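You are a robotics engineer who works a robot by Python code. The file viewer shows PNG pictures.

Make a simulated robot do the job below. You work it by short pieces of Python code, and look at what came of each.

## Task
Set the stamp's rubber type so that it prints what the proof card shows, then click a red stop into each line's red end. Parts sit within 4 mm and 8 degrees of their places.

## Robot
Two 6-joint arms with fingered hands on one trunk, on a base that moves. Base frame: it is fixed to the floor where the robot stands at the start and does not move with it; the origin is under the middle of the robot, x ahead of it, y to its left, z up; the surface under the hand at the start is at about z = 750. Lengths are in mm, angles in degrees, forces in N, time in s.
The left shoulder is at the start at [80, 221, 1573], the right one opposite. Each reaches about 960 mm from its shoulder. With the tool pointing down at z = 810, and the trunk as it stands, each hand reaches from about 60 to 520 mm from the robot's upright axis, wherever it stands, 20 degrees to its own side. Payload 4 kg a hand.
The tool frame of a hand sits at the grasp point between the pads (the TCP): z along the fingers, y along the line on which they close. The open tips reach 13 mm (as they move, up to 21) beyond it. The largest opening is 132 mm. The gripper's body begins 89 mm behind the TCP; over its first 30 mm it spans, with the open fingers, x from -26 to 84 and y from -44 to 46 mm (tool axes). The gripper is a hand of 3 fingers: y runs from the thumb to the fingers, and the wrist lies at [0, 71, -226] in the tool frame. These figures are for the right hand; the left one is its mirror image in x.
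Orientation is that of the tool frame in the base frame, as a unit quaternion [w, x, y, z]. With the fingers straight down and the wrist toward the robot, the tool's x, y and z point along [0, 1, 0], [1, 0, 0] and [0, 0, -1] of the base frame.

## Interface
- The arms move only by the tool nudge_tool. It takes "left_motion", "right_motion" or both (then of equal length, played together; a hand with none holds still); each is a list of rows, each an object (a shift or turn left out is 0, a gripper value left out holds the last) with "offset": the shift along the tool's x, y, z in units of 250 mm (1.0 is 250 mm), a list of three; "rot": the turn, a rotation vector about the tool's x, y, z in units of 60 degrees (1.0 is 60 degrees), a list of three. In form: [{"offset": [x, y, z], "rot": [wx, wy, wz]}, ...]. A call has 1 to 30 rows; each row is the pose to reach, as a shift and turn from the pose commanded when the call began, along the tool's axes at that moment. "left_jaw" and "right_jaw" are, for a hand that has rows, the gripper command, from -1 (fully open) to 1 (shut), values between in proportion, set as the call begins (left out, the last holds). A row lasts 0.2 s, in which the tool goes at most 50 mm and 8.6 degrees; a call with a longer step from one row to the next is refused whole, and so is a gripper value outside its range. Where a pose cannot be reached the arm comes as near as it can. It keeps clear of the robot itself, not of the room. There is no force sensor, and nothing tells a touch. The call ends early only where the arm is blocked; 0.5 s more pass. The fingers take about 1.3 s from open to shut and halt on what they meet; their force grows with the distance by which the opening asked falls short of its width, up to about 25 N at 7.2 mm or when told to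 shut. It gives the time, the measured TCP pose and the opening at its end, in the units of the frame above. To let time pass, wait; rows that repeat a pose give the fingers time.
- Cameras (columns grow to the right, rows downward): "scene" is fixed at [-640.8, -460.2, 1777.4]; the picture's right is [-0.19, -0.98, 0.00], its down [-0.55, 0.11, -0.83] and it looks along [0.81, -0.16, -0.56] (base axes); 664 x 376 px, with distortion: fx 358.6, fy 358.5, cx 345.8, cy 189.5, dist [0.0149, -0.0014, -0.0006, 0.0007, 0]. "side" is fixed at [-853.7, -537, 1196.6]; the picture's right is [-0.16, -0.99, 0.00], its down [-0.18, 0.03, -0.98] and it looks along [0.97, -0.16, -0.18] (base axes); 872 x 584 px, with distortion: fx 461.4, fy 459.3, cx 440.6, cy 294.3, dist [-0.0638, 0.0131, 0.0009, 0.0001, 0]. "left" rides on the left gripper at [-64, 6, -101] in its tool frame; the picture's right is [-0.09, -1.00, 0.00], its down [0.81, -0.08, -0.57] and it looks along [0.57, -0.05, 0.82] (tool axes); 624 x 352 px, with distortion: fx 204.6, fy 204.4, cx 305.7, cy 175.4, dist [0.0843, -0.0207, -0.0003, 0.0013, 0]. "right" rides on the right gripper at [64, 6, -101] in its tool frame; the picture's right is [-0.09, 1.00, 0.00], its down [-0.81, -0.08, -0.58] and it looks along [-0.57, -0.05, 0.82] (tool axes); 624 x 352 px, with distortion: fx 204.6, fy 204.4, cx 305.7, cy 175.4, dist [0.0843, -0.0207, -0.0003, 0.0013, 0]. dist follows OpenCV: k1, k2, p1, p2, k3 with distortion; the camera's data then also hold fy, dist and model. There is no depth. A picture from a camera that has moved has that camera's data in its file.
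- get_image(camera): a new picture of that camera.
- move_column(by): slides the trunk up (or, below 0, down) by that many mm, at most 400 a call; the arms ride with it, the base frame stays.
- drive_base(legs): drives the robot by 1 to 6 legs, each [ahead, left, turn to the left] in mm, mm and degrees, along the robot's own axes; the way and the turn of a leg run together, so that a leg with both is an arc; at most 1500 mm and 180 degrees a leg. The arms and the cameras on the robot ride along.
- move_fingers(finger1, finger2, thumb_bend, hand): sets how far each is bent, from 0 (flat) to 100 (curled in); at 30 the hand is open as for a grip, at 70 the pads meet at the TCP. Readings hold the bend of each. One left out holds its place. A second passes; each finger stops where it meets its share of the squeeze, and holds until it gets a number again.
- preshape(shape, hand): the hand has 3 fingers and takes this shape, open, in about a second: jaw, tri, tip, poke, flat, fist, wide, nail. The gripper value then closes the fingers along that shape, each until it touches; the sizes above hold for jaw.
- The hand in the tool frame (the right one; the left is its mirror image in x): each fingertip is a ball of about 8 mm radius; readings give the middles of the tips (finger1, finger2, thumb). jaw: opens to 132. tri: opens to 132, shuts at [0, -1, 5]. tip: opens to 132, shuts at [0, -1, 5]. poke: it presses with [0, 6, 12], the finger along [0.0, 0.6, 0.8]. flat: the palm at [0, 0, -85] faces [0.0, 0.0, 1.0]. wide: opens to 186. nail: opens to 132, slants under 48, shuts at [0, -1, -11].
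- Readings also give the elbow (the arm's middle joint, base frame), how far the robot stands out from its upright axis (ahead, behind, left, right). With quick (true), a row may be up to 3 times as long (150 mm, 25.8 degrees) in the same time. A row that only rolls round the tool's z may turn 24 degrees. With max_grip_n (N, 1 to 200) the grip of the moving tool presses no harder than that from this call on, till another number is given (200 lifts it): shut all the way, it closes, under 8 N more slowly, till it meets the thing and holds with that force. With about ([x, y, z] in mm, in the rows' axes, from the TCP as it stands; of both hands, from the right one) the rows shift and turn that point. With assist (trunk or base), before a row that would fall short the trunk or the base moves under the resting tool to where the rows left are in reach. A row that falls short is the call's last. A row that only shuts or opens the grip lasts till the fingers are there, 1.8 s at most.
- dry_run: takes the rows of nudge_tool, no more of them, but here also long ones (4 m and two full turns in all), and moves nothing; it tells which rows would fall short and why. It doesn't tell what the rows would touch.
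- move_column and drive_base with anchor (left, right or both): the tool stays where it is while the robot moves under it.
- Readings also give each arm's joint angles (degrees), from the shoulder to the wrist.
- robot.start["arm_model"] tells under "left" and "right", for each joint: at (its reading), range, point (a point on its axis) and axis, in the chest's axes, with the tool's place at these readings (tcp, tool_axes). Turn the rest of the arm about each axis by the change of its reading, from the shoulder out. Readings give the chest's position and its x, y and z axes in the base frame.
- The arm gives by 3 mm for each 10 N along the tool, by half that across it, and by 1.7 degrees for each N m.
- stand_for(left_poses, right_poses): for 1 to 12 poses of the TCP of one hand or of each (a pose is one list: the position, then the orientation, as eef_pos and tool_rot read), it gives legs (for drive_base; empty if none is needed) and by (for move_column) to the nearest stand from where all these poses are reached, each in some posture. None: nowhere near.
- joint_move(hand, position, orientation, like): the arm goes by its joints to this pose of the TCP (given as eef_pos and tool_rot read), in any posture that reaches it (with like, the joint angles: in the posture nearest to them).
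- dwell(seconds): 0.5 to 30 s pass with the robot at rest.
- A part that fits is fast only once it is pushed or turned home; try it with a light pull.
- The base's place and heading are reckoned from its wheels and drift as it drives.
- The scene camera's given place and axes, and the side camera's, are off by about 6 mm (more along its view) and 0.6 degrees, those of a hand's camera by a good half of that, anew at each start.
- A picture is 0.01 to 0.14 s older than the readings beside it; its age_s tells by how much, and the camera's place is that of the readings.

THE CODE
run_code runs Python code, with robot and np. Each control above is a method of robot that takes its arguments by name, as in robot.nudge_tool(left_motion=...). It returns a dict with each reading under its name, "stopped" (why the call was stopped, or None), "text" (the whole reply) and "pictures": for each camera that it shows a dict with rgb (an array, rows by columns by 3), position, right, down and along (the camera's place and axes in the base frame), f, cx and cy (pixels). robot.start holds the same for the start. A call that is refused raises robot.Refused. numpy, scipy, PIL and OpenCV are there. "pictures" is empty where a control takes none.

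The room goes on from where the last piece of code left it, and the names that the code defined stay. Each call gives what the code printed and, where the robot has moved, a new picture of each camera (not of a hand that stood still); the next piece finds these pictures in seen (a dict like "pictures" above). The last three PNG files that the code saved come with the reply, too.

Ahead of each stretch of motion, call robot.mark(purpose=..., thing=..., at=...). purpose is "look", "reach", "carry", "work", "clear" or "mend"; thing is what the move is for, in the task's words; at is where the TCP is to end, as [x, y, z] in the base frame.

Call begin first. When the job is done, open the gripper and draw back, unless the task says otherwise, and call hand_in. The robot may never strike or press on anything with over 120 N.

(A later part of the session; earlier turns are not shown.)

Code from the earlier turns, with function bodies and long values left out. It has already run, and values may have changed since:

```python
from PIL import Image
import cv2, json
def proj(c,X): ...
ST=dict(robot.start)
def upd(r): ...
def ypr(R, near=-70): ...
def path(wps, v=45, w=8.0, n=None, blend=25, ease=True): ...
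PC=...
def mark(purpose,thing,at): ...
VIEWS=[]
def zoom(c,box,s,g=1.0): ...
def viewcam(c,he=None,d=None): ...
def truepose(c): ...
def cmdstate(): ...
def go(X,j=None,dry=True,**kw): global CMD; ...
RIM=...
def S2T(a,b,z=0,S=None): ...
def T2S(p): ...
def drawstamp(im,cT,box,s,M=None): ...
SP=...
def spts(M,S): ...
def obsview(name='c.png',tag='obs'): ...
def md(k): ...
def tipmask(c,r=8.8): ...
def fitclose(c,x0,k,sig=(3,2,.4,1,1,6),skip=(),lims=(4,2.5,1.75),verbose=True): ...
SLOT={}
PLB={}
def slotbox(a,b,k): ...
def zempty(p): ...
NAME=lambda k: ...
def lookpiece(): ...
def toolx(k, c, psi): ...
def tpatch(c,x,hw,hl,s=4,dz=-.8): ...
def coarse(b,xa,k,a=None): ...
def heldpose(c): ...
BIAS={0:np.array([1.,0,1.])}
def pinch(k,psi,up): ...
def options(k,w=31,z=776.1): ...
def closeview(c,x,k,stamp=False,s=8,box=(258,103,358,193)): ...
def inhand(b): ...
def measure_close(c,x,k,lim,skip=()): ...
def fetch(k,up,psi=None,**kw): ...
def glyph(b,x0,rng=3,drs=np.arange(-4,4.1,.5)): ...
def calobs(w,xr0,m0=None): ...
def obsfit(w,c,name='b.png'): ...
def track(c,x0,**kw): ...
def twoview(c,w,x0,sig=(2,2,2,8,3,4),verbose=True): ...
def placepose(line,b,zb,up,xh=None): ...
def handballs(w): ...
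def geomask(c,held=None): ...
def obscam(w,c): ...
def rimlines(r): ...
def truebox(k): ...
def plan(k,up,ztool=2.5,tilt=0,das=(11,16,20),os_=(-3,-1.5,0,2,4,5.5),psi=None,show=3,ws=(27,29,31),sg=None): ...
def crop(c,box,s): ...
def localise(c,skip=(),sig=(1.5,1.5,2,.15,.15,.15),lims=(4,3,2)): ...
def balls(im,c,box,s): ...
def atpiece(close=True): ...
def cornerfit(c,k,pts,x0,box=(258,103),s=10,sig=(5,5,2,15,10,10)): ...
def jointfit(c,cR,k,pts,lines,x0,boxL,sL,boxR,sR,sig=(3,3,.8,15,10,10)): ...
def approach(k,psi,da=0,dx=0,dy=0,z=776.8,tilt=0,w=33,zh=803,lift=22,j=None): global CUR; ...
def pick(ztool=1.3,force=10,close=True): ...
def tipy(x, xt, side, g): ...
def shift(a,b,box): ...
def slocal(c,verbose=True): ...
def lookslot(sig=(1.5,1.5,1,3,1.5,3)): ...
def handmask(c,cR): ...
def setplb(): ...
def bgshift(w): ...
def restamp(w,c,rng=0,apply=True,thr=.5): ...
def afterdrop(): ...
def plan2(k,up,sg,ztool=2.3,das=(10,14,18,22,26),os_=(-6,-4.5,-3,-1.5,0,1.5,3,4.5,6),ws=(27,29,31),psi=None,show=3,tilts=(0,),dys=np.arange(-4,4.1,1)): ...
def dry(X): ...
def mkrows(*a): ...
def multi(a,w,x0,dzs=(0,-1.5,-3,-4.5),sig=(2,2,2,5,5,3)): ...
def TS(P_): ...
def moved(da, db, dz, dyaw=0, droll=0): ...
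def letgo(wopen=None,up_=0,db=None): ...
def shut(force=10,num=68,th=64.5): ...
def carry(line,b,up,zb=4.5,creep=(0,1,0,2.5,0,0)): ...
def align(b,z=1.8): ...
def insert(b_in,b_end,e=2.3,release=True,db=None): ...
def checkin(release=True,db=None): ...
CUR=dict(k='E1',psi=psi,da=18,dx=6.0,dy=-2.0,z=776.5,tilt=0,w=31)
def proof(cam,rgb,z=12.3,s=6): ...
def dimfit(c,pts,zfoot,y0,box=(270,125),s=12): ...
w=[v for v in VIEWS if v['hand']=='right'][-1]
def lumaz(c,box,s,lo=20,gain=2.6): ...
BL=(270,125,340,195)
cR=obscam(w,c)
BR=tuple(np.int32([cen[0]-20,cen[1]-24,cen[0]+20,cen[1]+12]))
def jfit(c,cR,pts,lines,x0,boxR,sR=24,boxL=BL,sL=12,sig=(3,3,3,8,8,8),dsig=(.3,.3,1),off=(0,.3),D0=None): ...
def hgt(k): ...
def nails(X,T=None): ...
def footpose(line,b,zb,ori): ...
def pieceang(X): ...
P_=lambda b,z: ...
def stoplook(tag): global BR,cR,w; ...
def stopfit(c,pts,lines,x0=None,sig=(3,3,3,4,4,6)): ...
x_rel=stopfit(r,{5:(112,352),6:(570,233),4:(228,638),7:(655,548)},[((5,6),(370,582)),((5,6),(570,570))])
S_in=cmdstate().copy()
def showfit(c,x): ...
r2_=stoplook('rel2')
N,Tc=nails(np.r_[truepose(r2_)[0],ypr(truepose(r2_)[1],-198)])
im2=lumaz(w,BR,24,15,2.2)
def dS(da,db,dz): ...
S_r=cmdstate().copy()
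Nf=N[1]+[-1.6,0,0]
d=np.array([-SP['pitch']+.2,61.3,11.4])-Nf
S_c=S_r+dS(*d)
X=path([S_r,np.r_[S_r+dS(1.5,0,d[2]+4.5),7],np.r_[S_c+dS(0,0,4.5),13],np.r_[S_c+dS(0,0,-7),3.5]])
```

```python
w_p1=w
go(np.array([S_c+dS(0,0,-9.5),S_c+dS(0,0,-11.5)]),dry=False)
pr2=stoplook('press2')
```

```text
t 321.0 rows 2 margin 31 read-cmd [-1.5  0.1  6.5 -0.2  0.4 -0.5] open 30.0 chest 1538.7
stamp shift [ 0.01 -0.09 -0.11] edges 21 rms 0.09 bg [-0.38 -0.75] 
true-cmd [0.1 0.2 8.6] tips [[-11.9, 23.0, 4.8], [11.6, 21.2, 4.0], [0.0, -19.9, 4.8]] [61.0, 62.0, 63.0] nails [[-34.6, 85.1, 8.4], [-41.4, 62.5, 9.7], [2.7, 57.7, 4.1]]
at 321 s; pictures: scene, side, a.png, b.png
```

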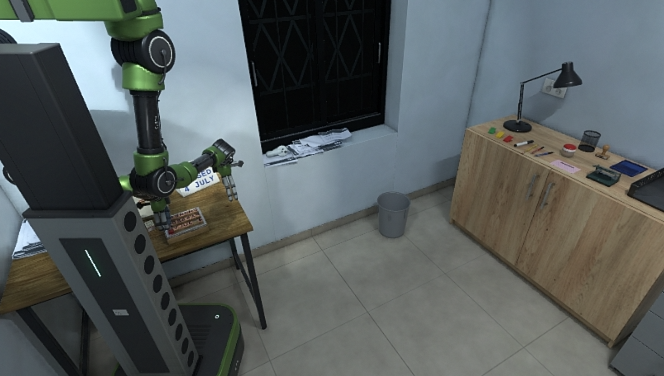

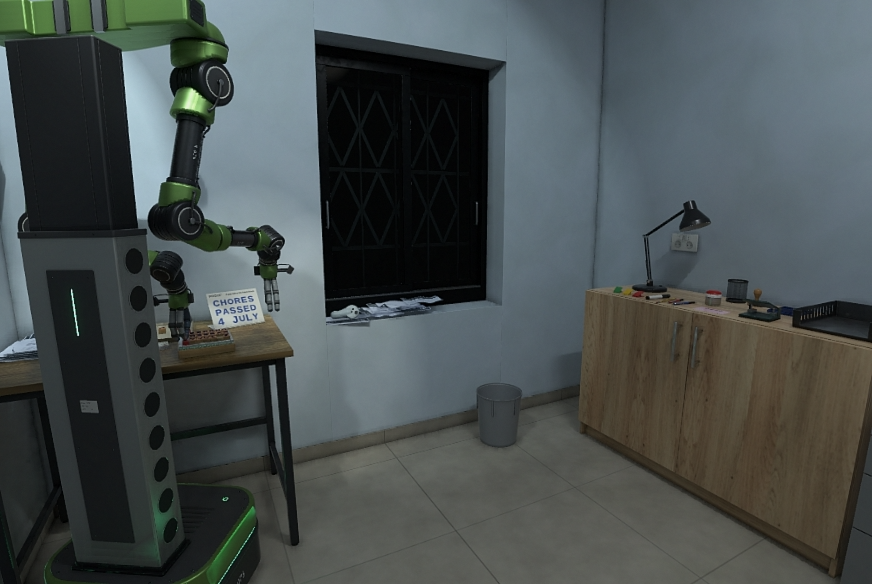

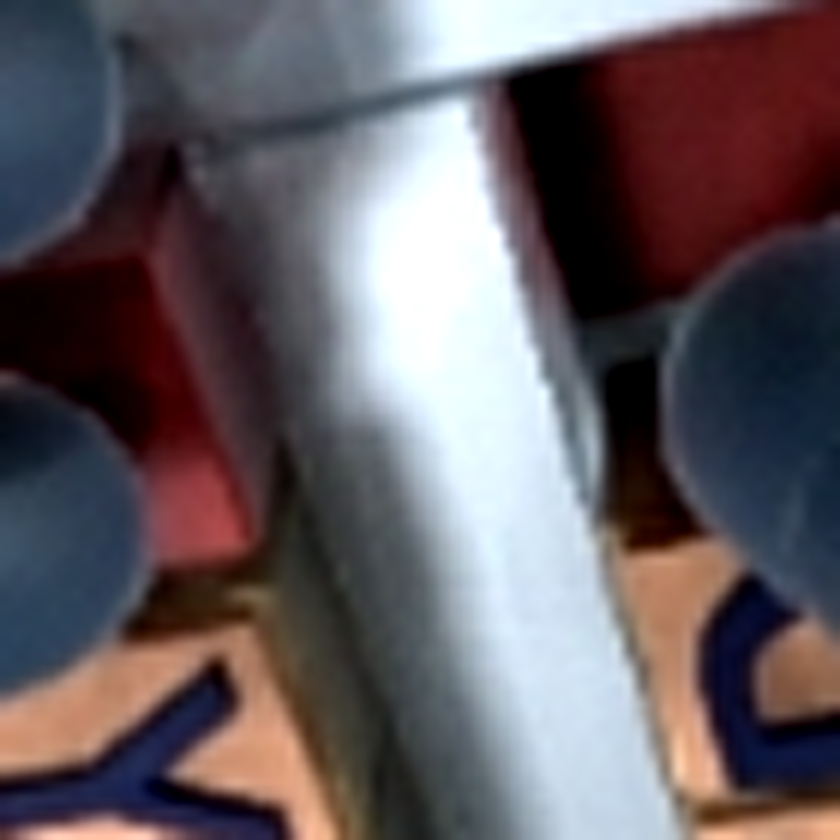

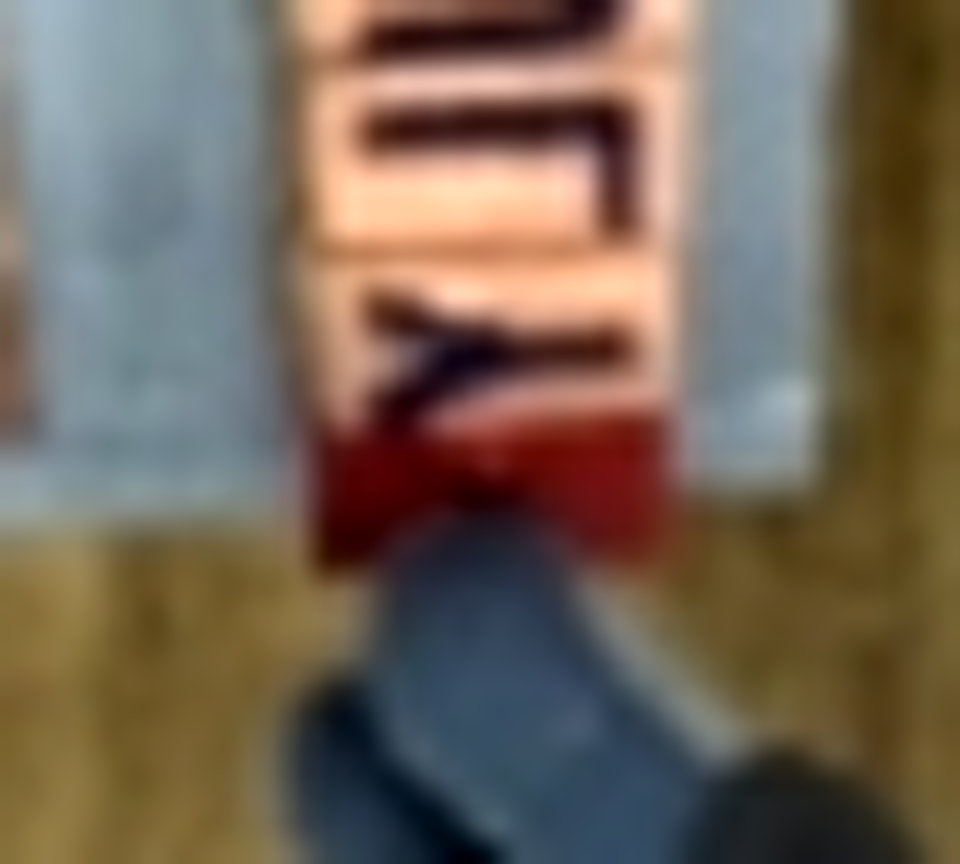

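```python
S_p=S_in+dS(-.6,0,.4)
mark('work','try the red stop of line 3 with a light pull',S_p)
s0=cmdstate()
X=path([s0,np.r_[S_c+dS(0,0,3.5),9],np.r_[S_p+dS(0,0,S_c[2]-S_p[2]+3.5),13],np.r_[S_p,6]]); print((X-S_p)[:,:3].round(1))
go(X)
q0=stoplook('prepull')
```

```text
[[23.7 -0.4  3.2]
 [22.2 -0.4 10.4]
 [14.  -0.2 13.5]
 [ 3.6 -0.1 12.7]
 [ 0.2 -0.   8.4]
 [ 0.  -0.   3. ]
 [ 0.   0.   0. ]]
t 323.2 rows 7 margin 26 read-cmd [-0.3  0.9  0.3 -0.   0.1  0.2] open 30.0 chest 1537.3
stamp shift [ 0.02 -0.1  -0.07] edges 19 rms 0.1 bg [ 0.   -0.25] 
true-cmd [ 1.5 -0.3  1. ] tips [[-11.9, 23.0, 4.8], [12.6, 20.3, 4.5], [0.0, -19.9, 4.8]] [61.0, 62.0, 63.0] nails [[-56.7, 86.0, 1.9], [-63.0, 62.1, 2.6], [-19.3, 58.7, -2.0]]
at 323 s; pictures: scene, left, side, a.png, b.png
```

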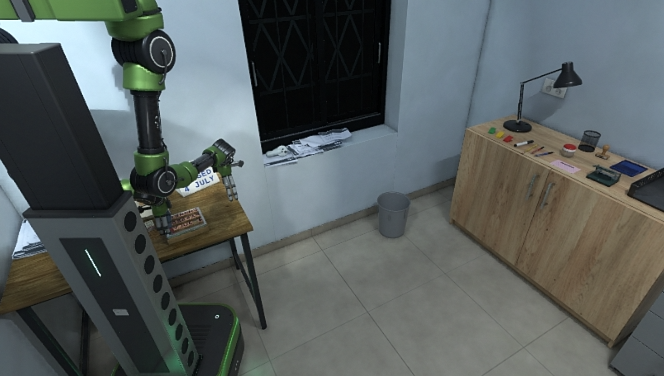

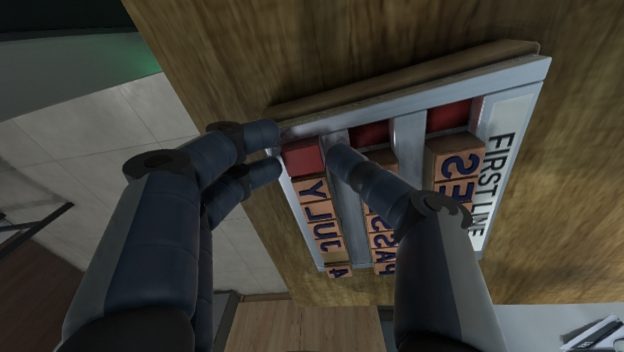

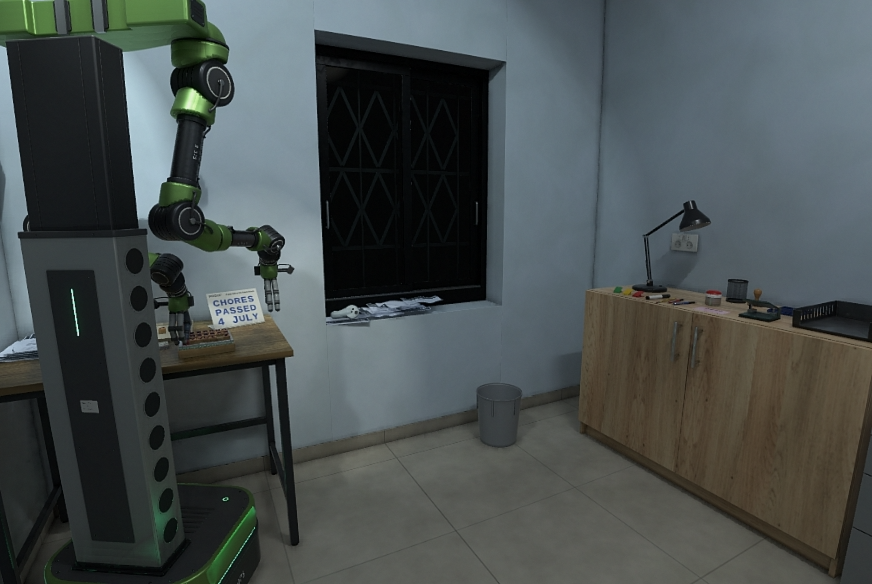

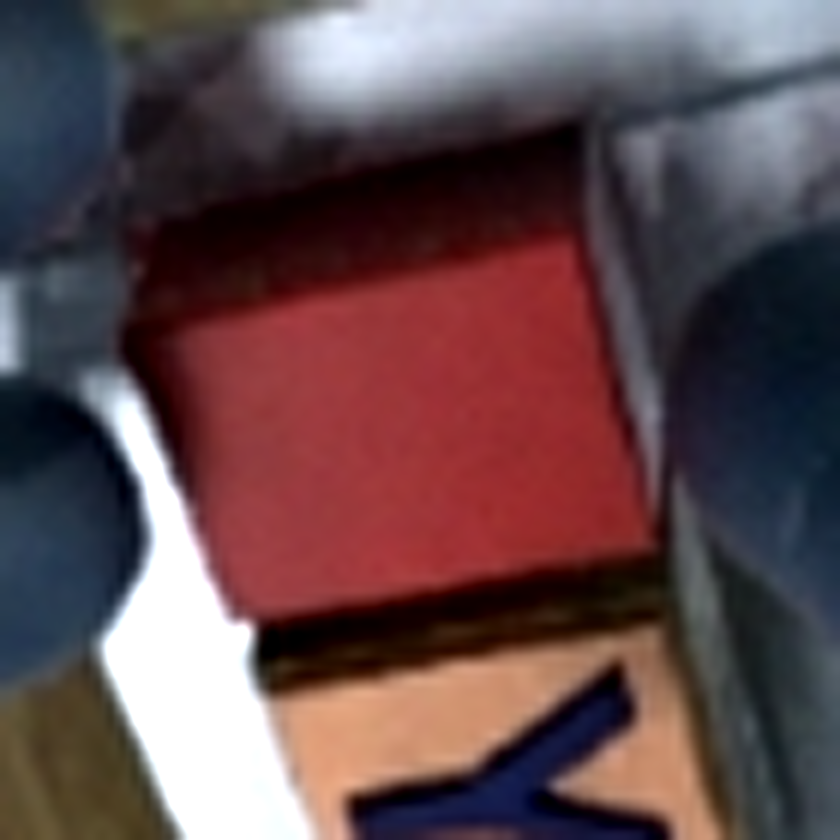

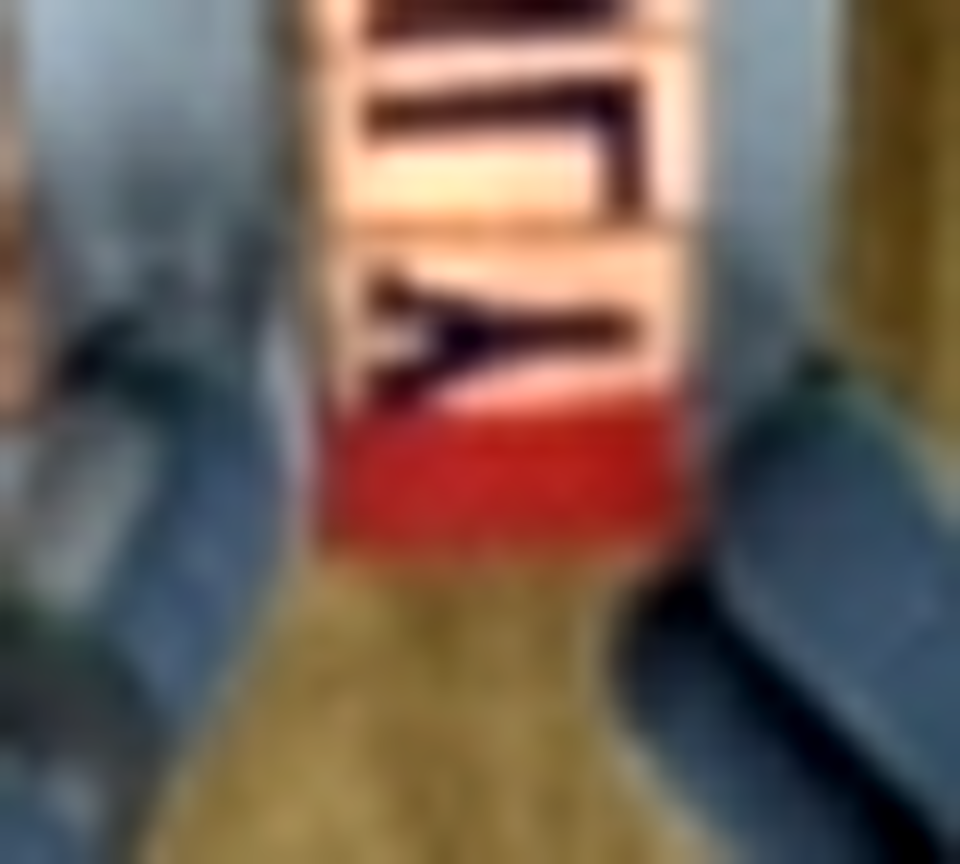

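```python
upd(robot.move_fingers(hand='left',finger2=68.5,thumb_bend=66.3))
q1=stoplook('pinch'); A1=lumaz(q1,BL,8,15,2.2); B1=lumaz(w,BR,14,15,2.2); w1=w
go(np.array([S_p+dS(0,0,1.5),S_p+dS(0,0,2.8)]),dry=False)
q2=stoplook('pull'); A2=lumaz(q2,BL,8,15,2.2); B2=lumaz(w,BR,14,15,2.2)
Image.fromarray(np.hstack([A1,A2])).save('a.png'); Image.fromarray(np.hstack([B1,B2])).save('b.png')
```

```text
stamp shift [-0.02  0.02 -0.09] edges 19 rms 0.1 bg [ 0.12 -0.12] 
true-cmd [ 2.2 -0.3  1.2] tips [[-11.9, 23.0, 4.8], [11.5, 19.8, 8.0], [-0.1, -16.4, 4.3]] [61.0, 62.0, 65.0] nails [[-56.1, 85.9, 2.2], [-61.6, 62.9, -0.7], [-21.8, 60.0, -1.1]]
t 325.1 rows 2 margin 26 read-cmd [ 1.7  0.6 -0.1 -0.   0.   0.1] open 25.3 chest 1537.3
stamp shift [ 0.02  0.15 -0.12] edges 19 rms 0.11 bg [ 0.12 -0.25] 
true-cmd [2.8 0.5 1.5] tips [[-11.9, 23.0, 4.8], [11.5, 19.8, 8.0], [0.4, -15.5, 2.5]] [61.0, 62.0, 65.0] nails [[-55.4, 86.7, 5.2], [-61.0, 63.7, 2.4], [-22.0, 60.7, 3.9]]
at 325 s; pictures: scene, left, side, a.png, b.png
```

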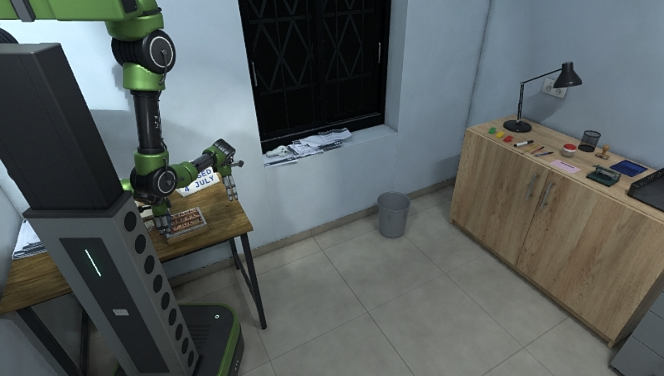

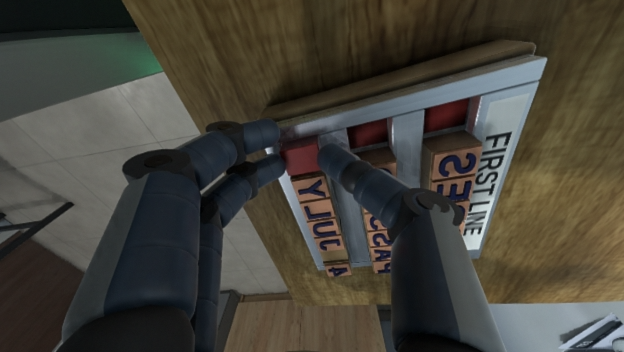

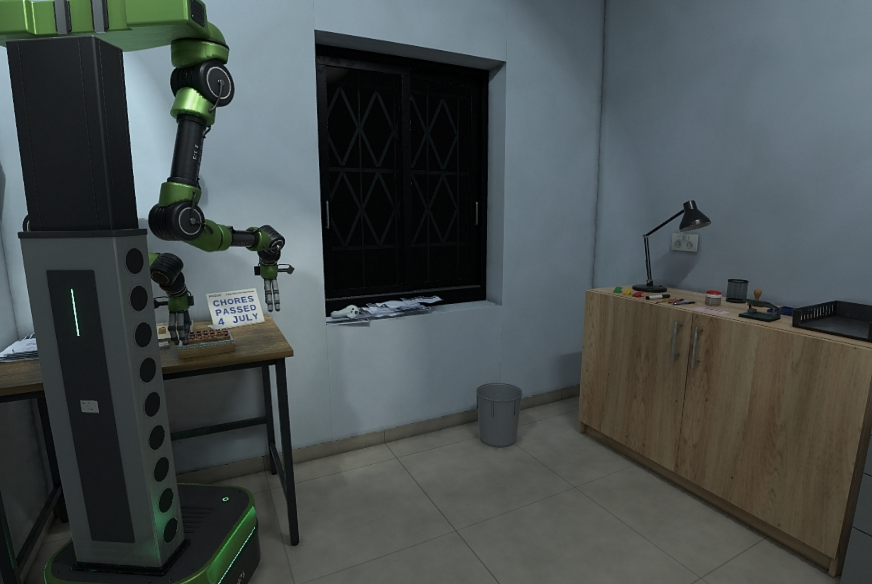

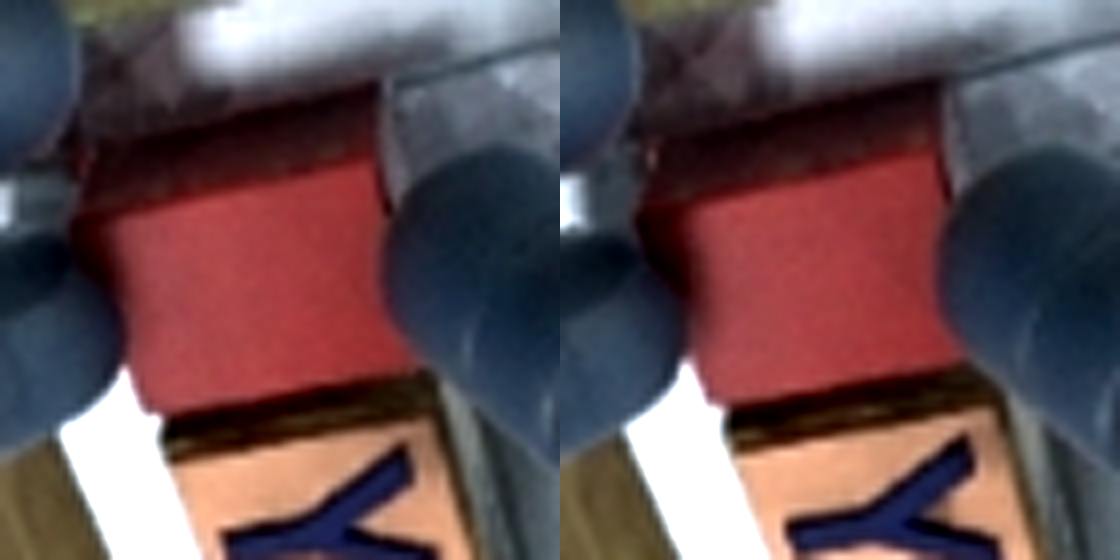

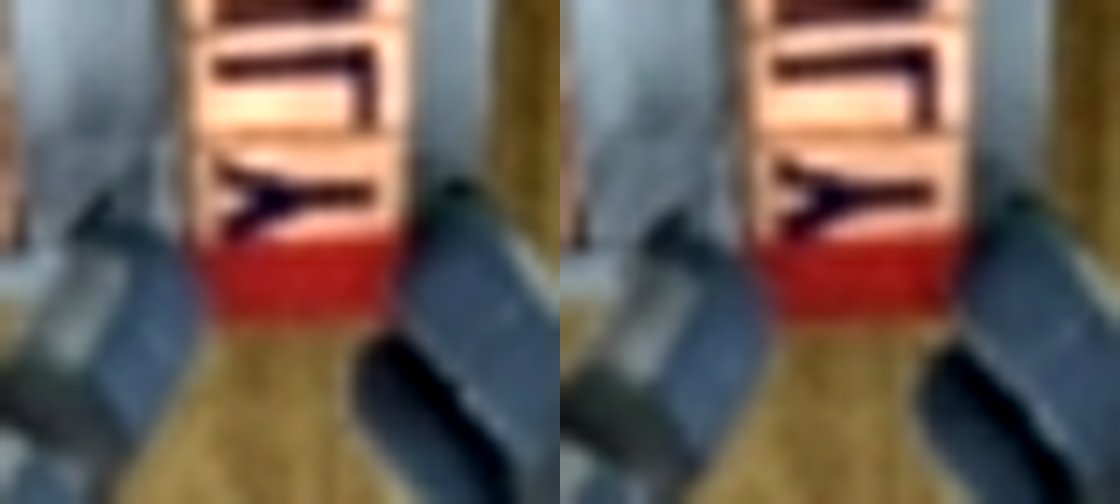

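```python
mark('clear','red stop of line 3',cmdstate()+[0,0,22,0,0,0])
upd(robot.move_fingers(hand='left',finger2=61.5,thumb_bend=63.5))
q3=stoplook('after')
SLOT['r1']=(-SP['pitch'],61.5); setplb(); print(list(PLB))
p=plan2('r2',180,-1,ztool=3.7,psi=PC['r2'][2]-180,show=5)
print(RIM['rimR'].round(1))
```

```text
stamp shift [-0.15 -0.08 -0.04] edges 19 rms 0.1 bg [-0.12 -0.25] 
true-cmd [2.1 0.6 2.7] tips [[-11.9, 23.0, 4.8], [11.9, 23.3, 6.3], [0.6, -21.2, 4.6]] [61.0, 61.0, 63.0] nails [[-56.1, 86.8, 6.4], [-65.0, 64.7, 5.4], [-17.6, 58.6, 2.7]]
['C', 'H', 'O', 'R', 'E2', 'S1', 'P', 'A', 'S2', 'S3', 'E1', 'D', '4', 'sp', 'J', 'U', 'L', 'Y', 'r1']
r2 180 3.1 {'da': -18, 'dx': -5.9, 'dy': -2.0, 'w': 29, 'ztool': 3.7, 'tilt': 0} rimR swept 2.6 own 3.4 psi -66.0 margin [8.] wall 66
r2 180 3.1 {'da': -18, 'dx': -5.9, 'dy': -3.0, 'w': 31, 'ztool': 3.7, 'tilt': 0} rimR swept 2.5 own 3.3 psi -66.0 margin [8.] wall 67
r2 180 2.9 {'da': -18, 'dx': -4.4, 'dy': -2.0, 'w': 31, 'ztool': 3.7, 'tilt': 0} rimR swept 2.7 own 4.3 psi -66.0 margin [8.] wall 65
r2 180 2.9 {'da': -18, 'dx': -4.4, 'dy': -2.0, 'w': 29, 'ztool': 3.7, 'tilt': 0} rimR swept 3.4 own 3.4 psi -66.0 margin [8.] wall 65
r2 180 2.9 {'da': -18, 'dx': -4.4, 'dy': -3.0, 'w': 31, 'ztool': 3.7, 'tilt': 0} rimR swept 3.3 own 3.3 psi -66.0 margin [8.] wall 66
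[[1094.2 -173.9  750. ]
 [1094.2 -177.1  750. ]
 [ 823.8 -180.4  750. ]
 [ 823.8 -177.2  750. ]
 [1094.2 -173.9  765.3]
 [1094.2 -177.1  765.3]
 [ 823.8 -180.4  765.3]
 [ 823.8 -177.2  765.3]]
at 326 s; pictures: scene, left, side, a.png, b.png
```

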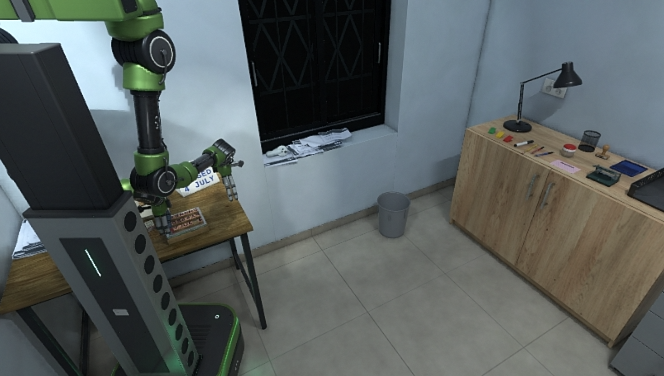

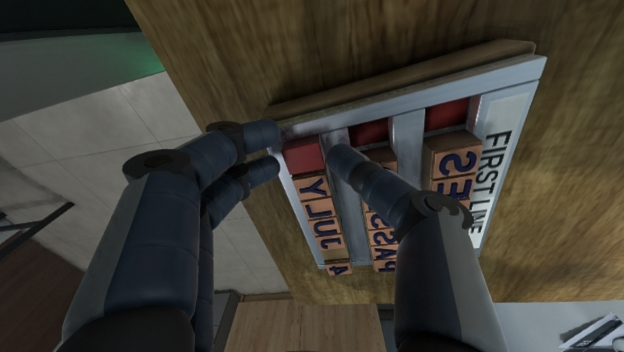

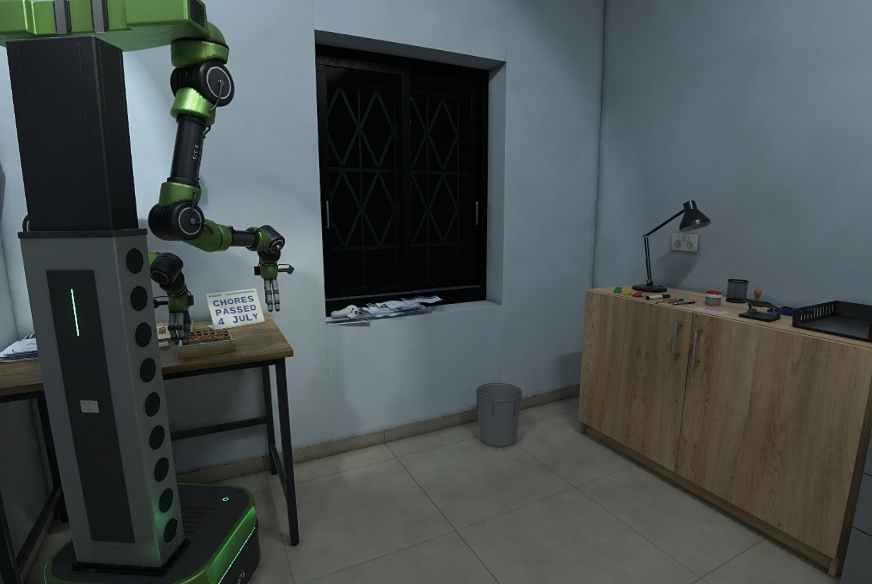

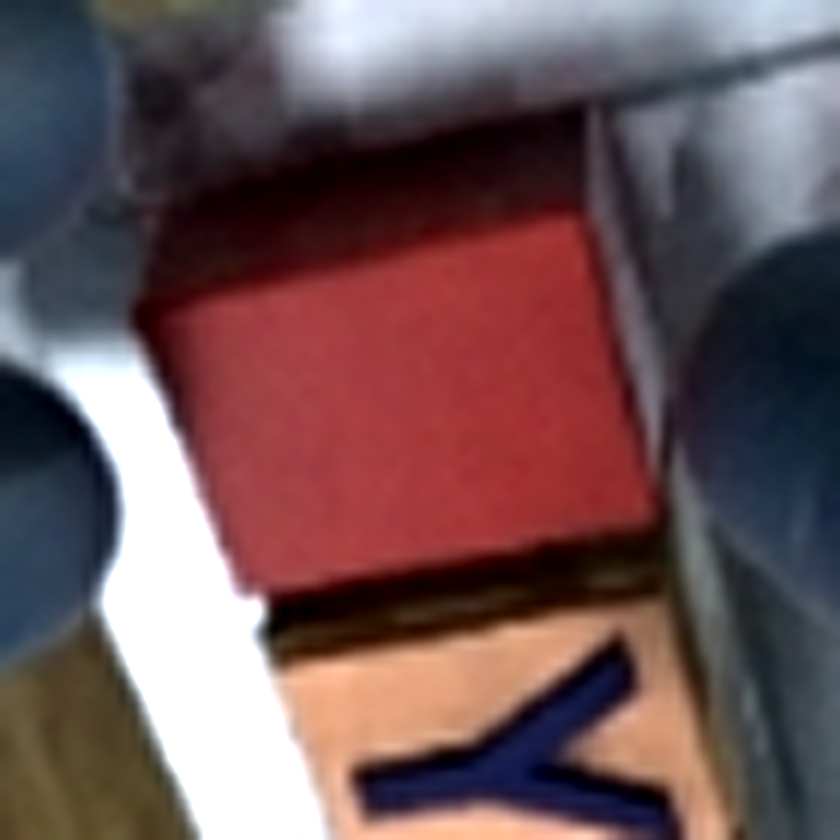

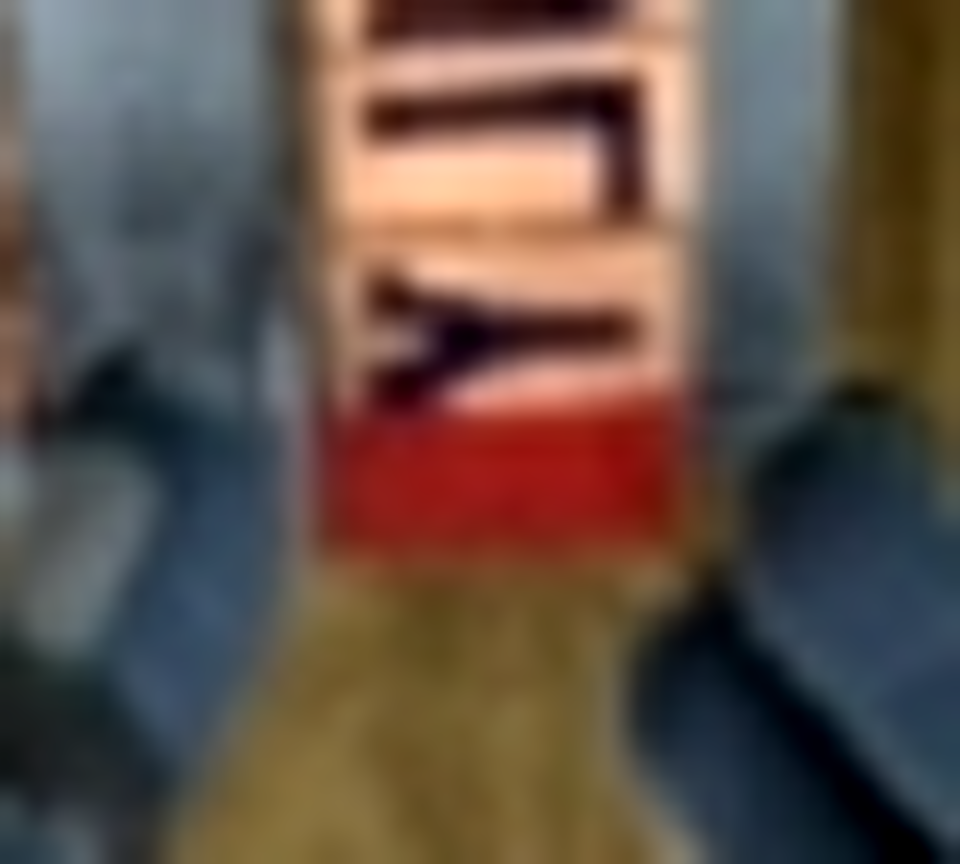

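```python
fetch('r2',-180,psi=PC['r2'][2]-180,da=-18,dx=-5.2,dy=-2.2,w=30,ztool=3.7,close=False)
```

```text
planned [ 979.72 -139.2   775.54  -65.66    0.      0.  ] ('rimR', 2.8)
transit (0, 1, 0, 0) margin 10.9 wall 66 rows 20
t 330.9 rows 20 margin 11 read-cmd [0.6 0.3 0.9 0.3 0.  0. ] open 30.8 chest 1538.0
r2 moved [0.5 1.  0.5] n 14 rms 0.47 true-cmd [-0.1 -1.3  1. ] d [-0.84 -0.97 -0.33 -0.01  0.02  0.04]
clearance ('rimR', 3.4)
t 332.1 rows 4 margin 8 read-cmd [ 1.2  0.8  0.2  0.1 -0.1 -0. ] open 29.5 chest 1538.0
{'F': 4, '7': 12, 'B': 12} d [-1.16 -0.79 -0.03 -0.01 -0.05  0.03] p0 [ 981.4 -136.9  775.2] true [ 980.2 -137.6  775.1] sd [0.19 0.22 0.3  0.11 0.11 0.08]
in hand [  5.1    0.34   2.94   0.09   0.09 -17.52] n 25 rms 0.46
too high by -0.4
NOT CLOSED [  5.39   1.07   3.3    0.07  -0.01 -18.23]
at 332 s; pictures: scene, left, side, a.png
```

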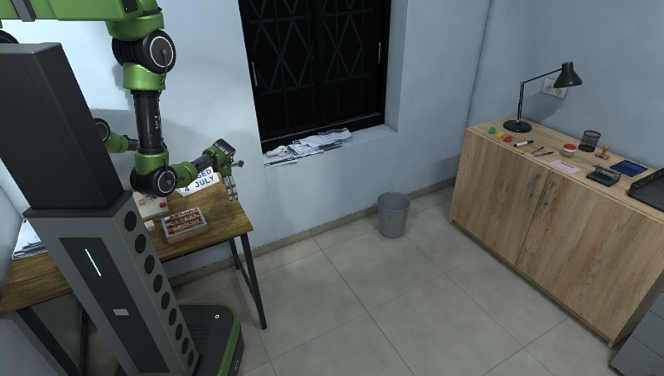

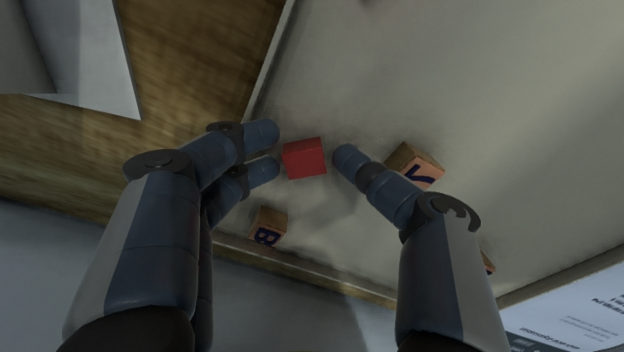

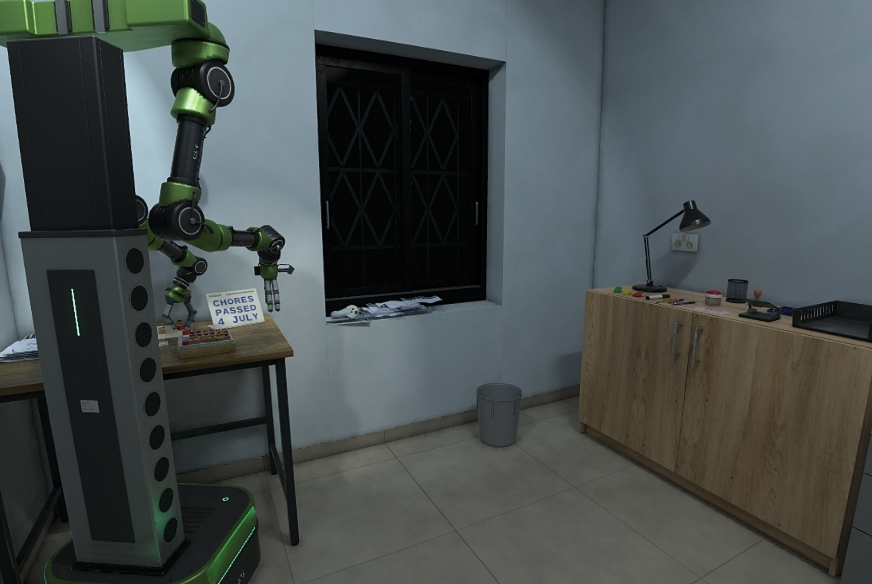

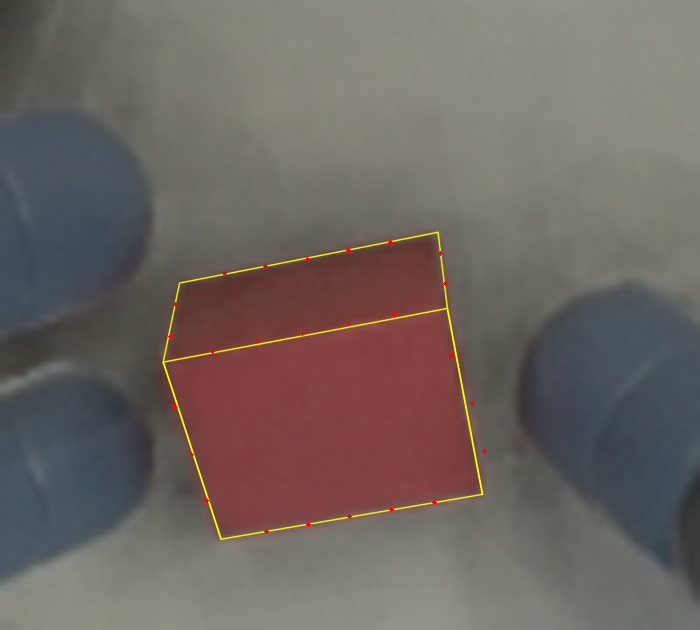

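```python
im=shut(num=68.5,th=65.2); Image.fromarray(im).save('a.png'); print(BIAS)
```

```text
t 333.3 [[-11.9, 23.0, 4.8], [12.1, 18.4, 7.1], [0.0, -17.1, 3.8]] [61.0, 63.0, 65.0]
coarse 0.95 [  5.7    0.94   2.94   0.09   0.09 -19.52]
in hand [  4.96   1.18   2.56   0.84   0.69 -18.87] n 22 rms 0.19
{0: array([ 2.12, -1.99,  1.84]), -180: array([ 1.91, -0.57,  1.7 ])}
at 333 s; pictures: scene, side, a.png
```

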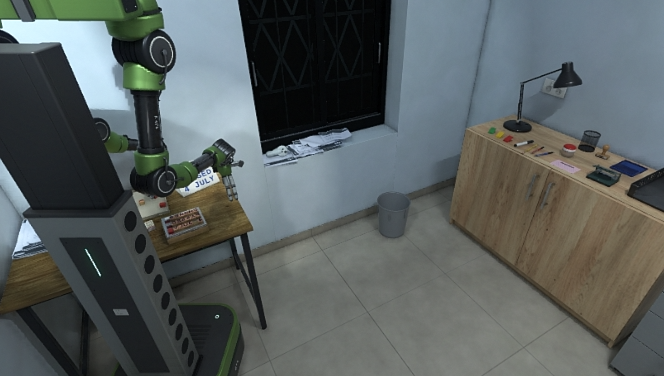

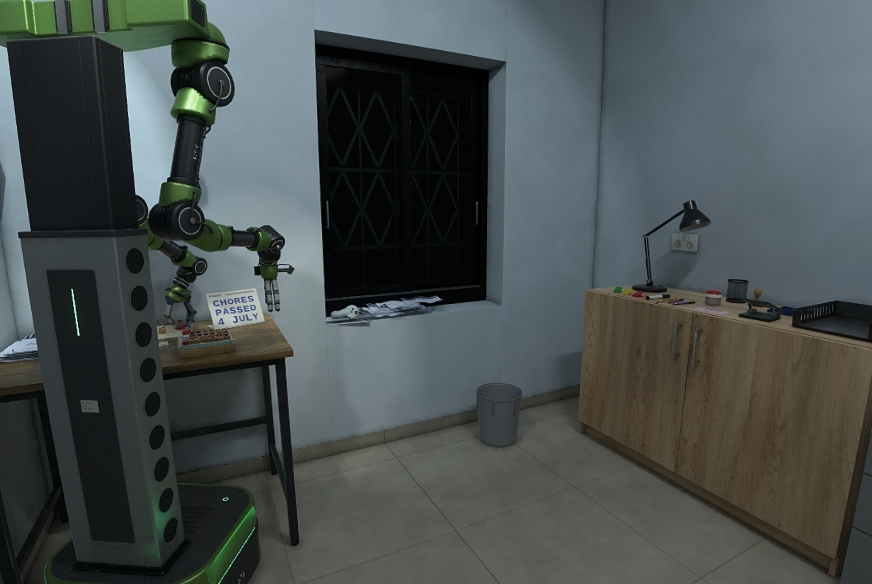

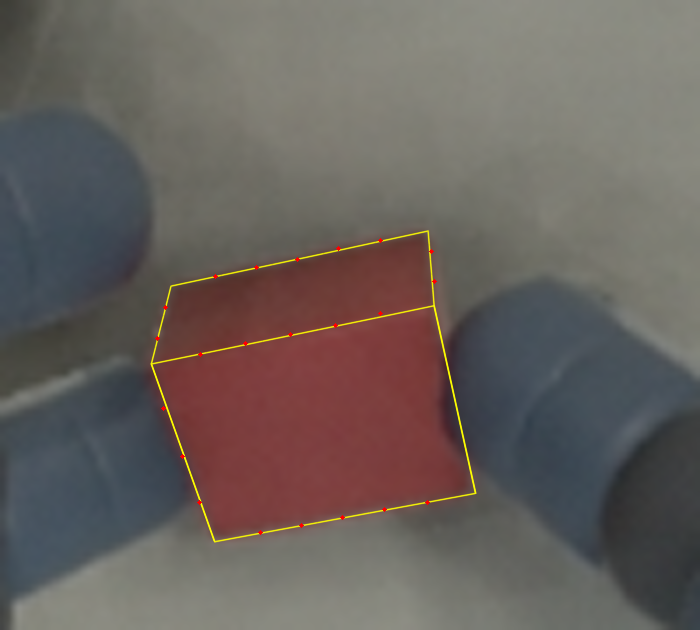

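```python
A0=0.2
CUR['xh']=np.array([5.7,1.9,3.6,1.8,-1.8,-20.])
c=carry(2,62.3,-180,zb=4.5,creep=(0,0,0,0,0,0))
w=[v for v in VIEWS if v['hand']=='right'][-1]
cR=obscam(w,c); p,R=truepose(c); cen=proj(cR,p+R@CUR['xh'][:3]); BR=tuple(np.int32([cen[0]-20,cen[1]-24,cen[0]+20,cen[1]+12]))
Image.fromarray(lumaz(c,BL,12,15,2.2)).save('a.png'); im=lumaz(w,BR,24,15,2.2); drawstamp(im,cR,np.array(BR),24); Image.fromarray(im).save('b.png')
```

```text
transit (0, 1, 0, 0) margin 9.0 wall 65 rows 23
t 338.5 rows 23 margin 9 read-cmd [-0.2 -1.1  0.1  0.2 -0.1  0.1] open 26.7 chest 1538.1
stamp shift [ 0.02  0.1  -0.17] edges 21 rms 0.1 bg [ 0.   -0.25] 
stamp edges 9 rms 0.31 d [ 1.07 -0.56  0.93 -0.01 -0.05 -0.04] sd [0.41 0.32 0.77]
in hand [  5.81   1.9    3.24   3.88  -1.46 -19.82] n 24 rms 0.56
foot a,b,z [ 0.42 61.66  4.1 ] angles [-0.04  0.67  2.  ] true-cmd [ 1.62 -0.93  0.94]
[[-11.9, 23.0, 4.8], [12.0, 19.6, 7.0], [0.0, -17.1, 3.8]] [61.0, 63.0, 65.0]
at 338 s; pictures: scene, left, side, a.png, b.png
```

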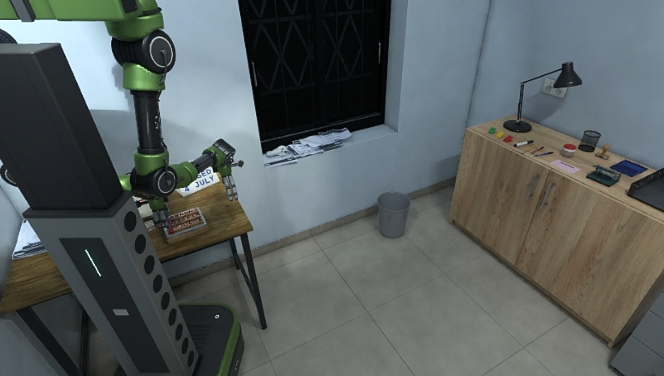

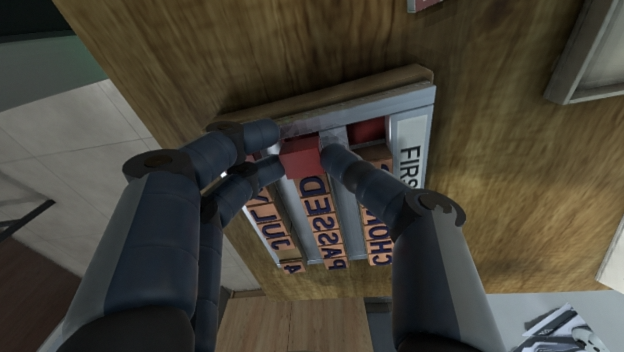

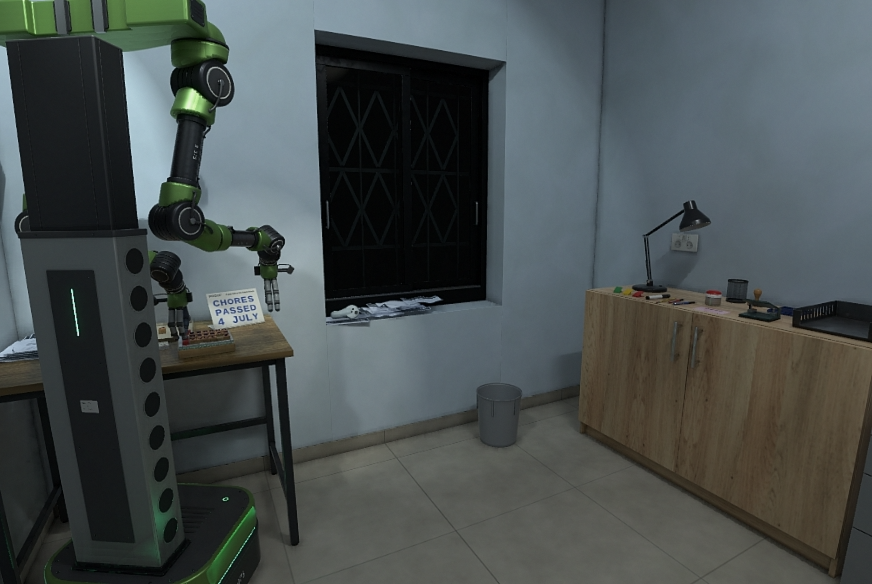

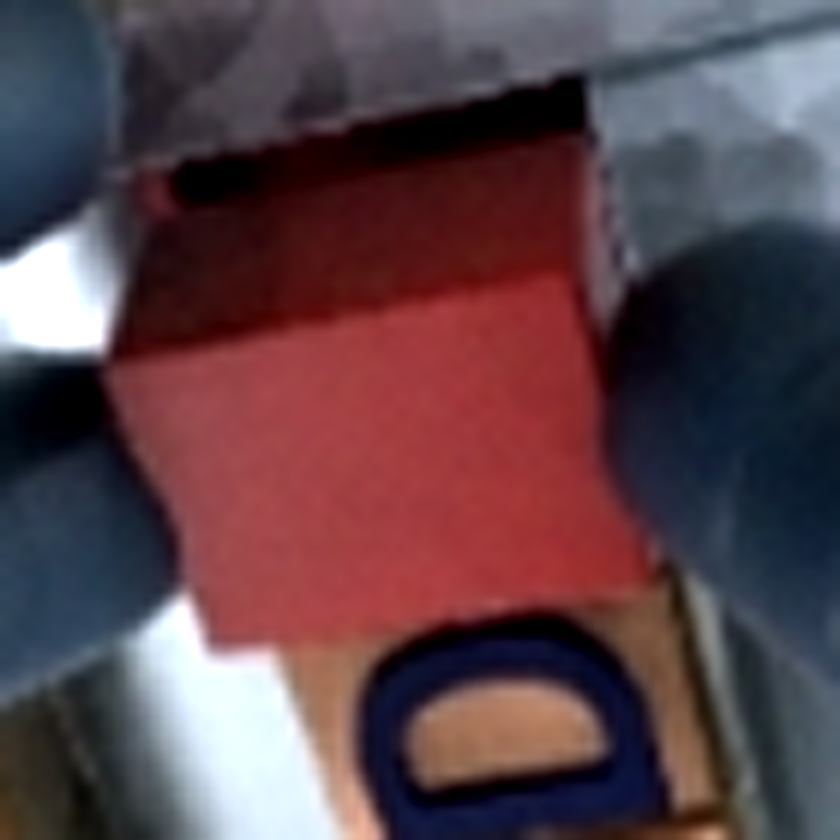

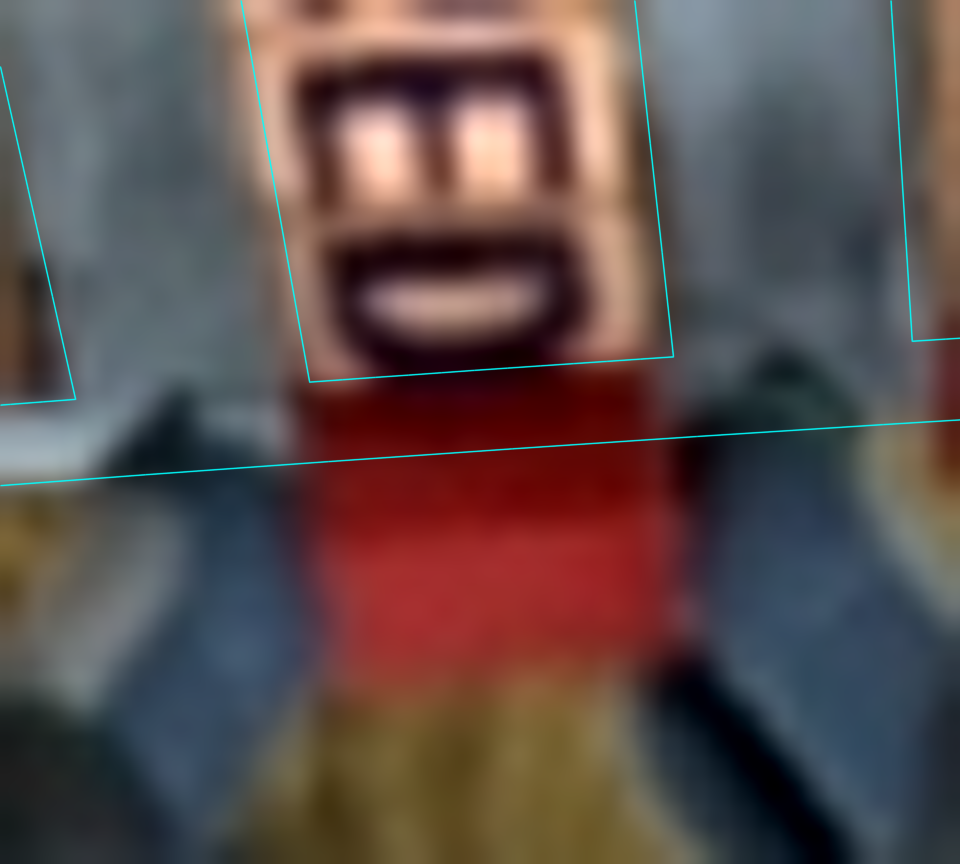

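```python
x2=stopfit(c,{1:(152,222),2:(584,130),5:(103,365),6:(576,273),4:(213,655),7:(658,582)},[((4,7),(380,546)),((4,7),(620,522)),((5,6),(380,694)),((5,6),(600,668)),((0,4),(655,400))])
showfit(c,x2)
box=np.array([200,50,450,280]); im=zoom(c,box,5,1.4); drawstamp(im,viewcam(c),box,5); Image.fromarray(im).save('c.png')
```

```text
[  5.68   1.87   3.28   4.24  -1.64 -20.11  18.39  23.47  14.33] 
 [-0.6 -0.4  0.2  0.2 -0.6 -0.4  0.2 -0.4  1.3  0.4 -0.3  0.6 -0.  -0.5  0.   0.2  0.6 -0.  -0.   0.   0.1 -0.  -0.  -0.1 -0.   0. ] 
 sd [0.12 0.08 0.17 0.57 0.61 0.39 0.02 0.02 0.02]
foot [ 0.61 61.81  4.07] top [-0.05 61.96 19.85] ang [0.26 0.56 2.38]
[[-11.1  52.6   5.1]
 [-11.2  71.    5. ]
 [ 12.2  71.1   5.9]
 [ 12.3  52.7   6.1]
 [-11.7  52.7  19.4]
 [-11.8  71.1  19.3]
 [ 11.6  71.2  20.2]
 [ 11.7  52.8  20.4]]
at 338 s; pictures: a.png, b.png, c.png
```

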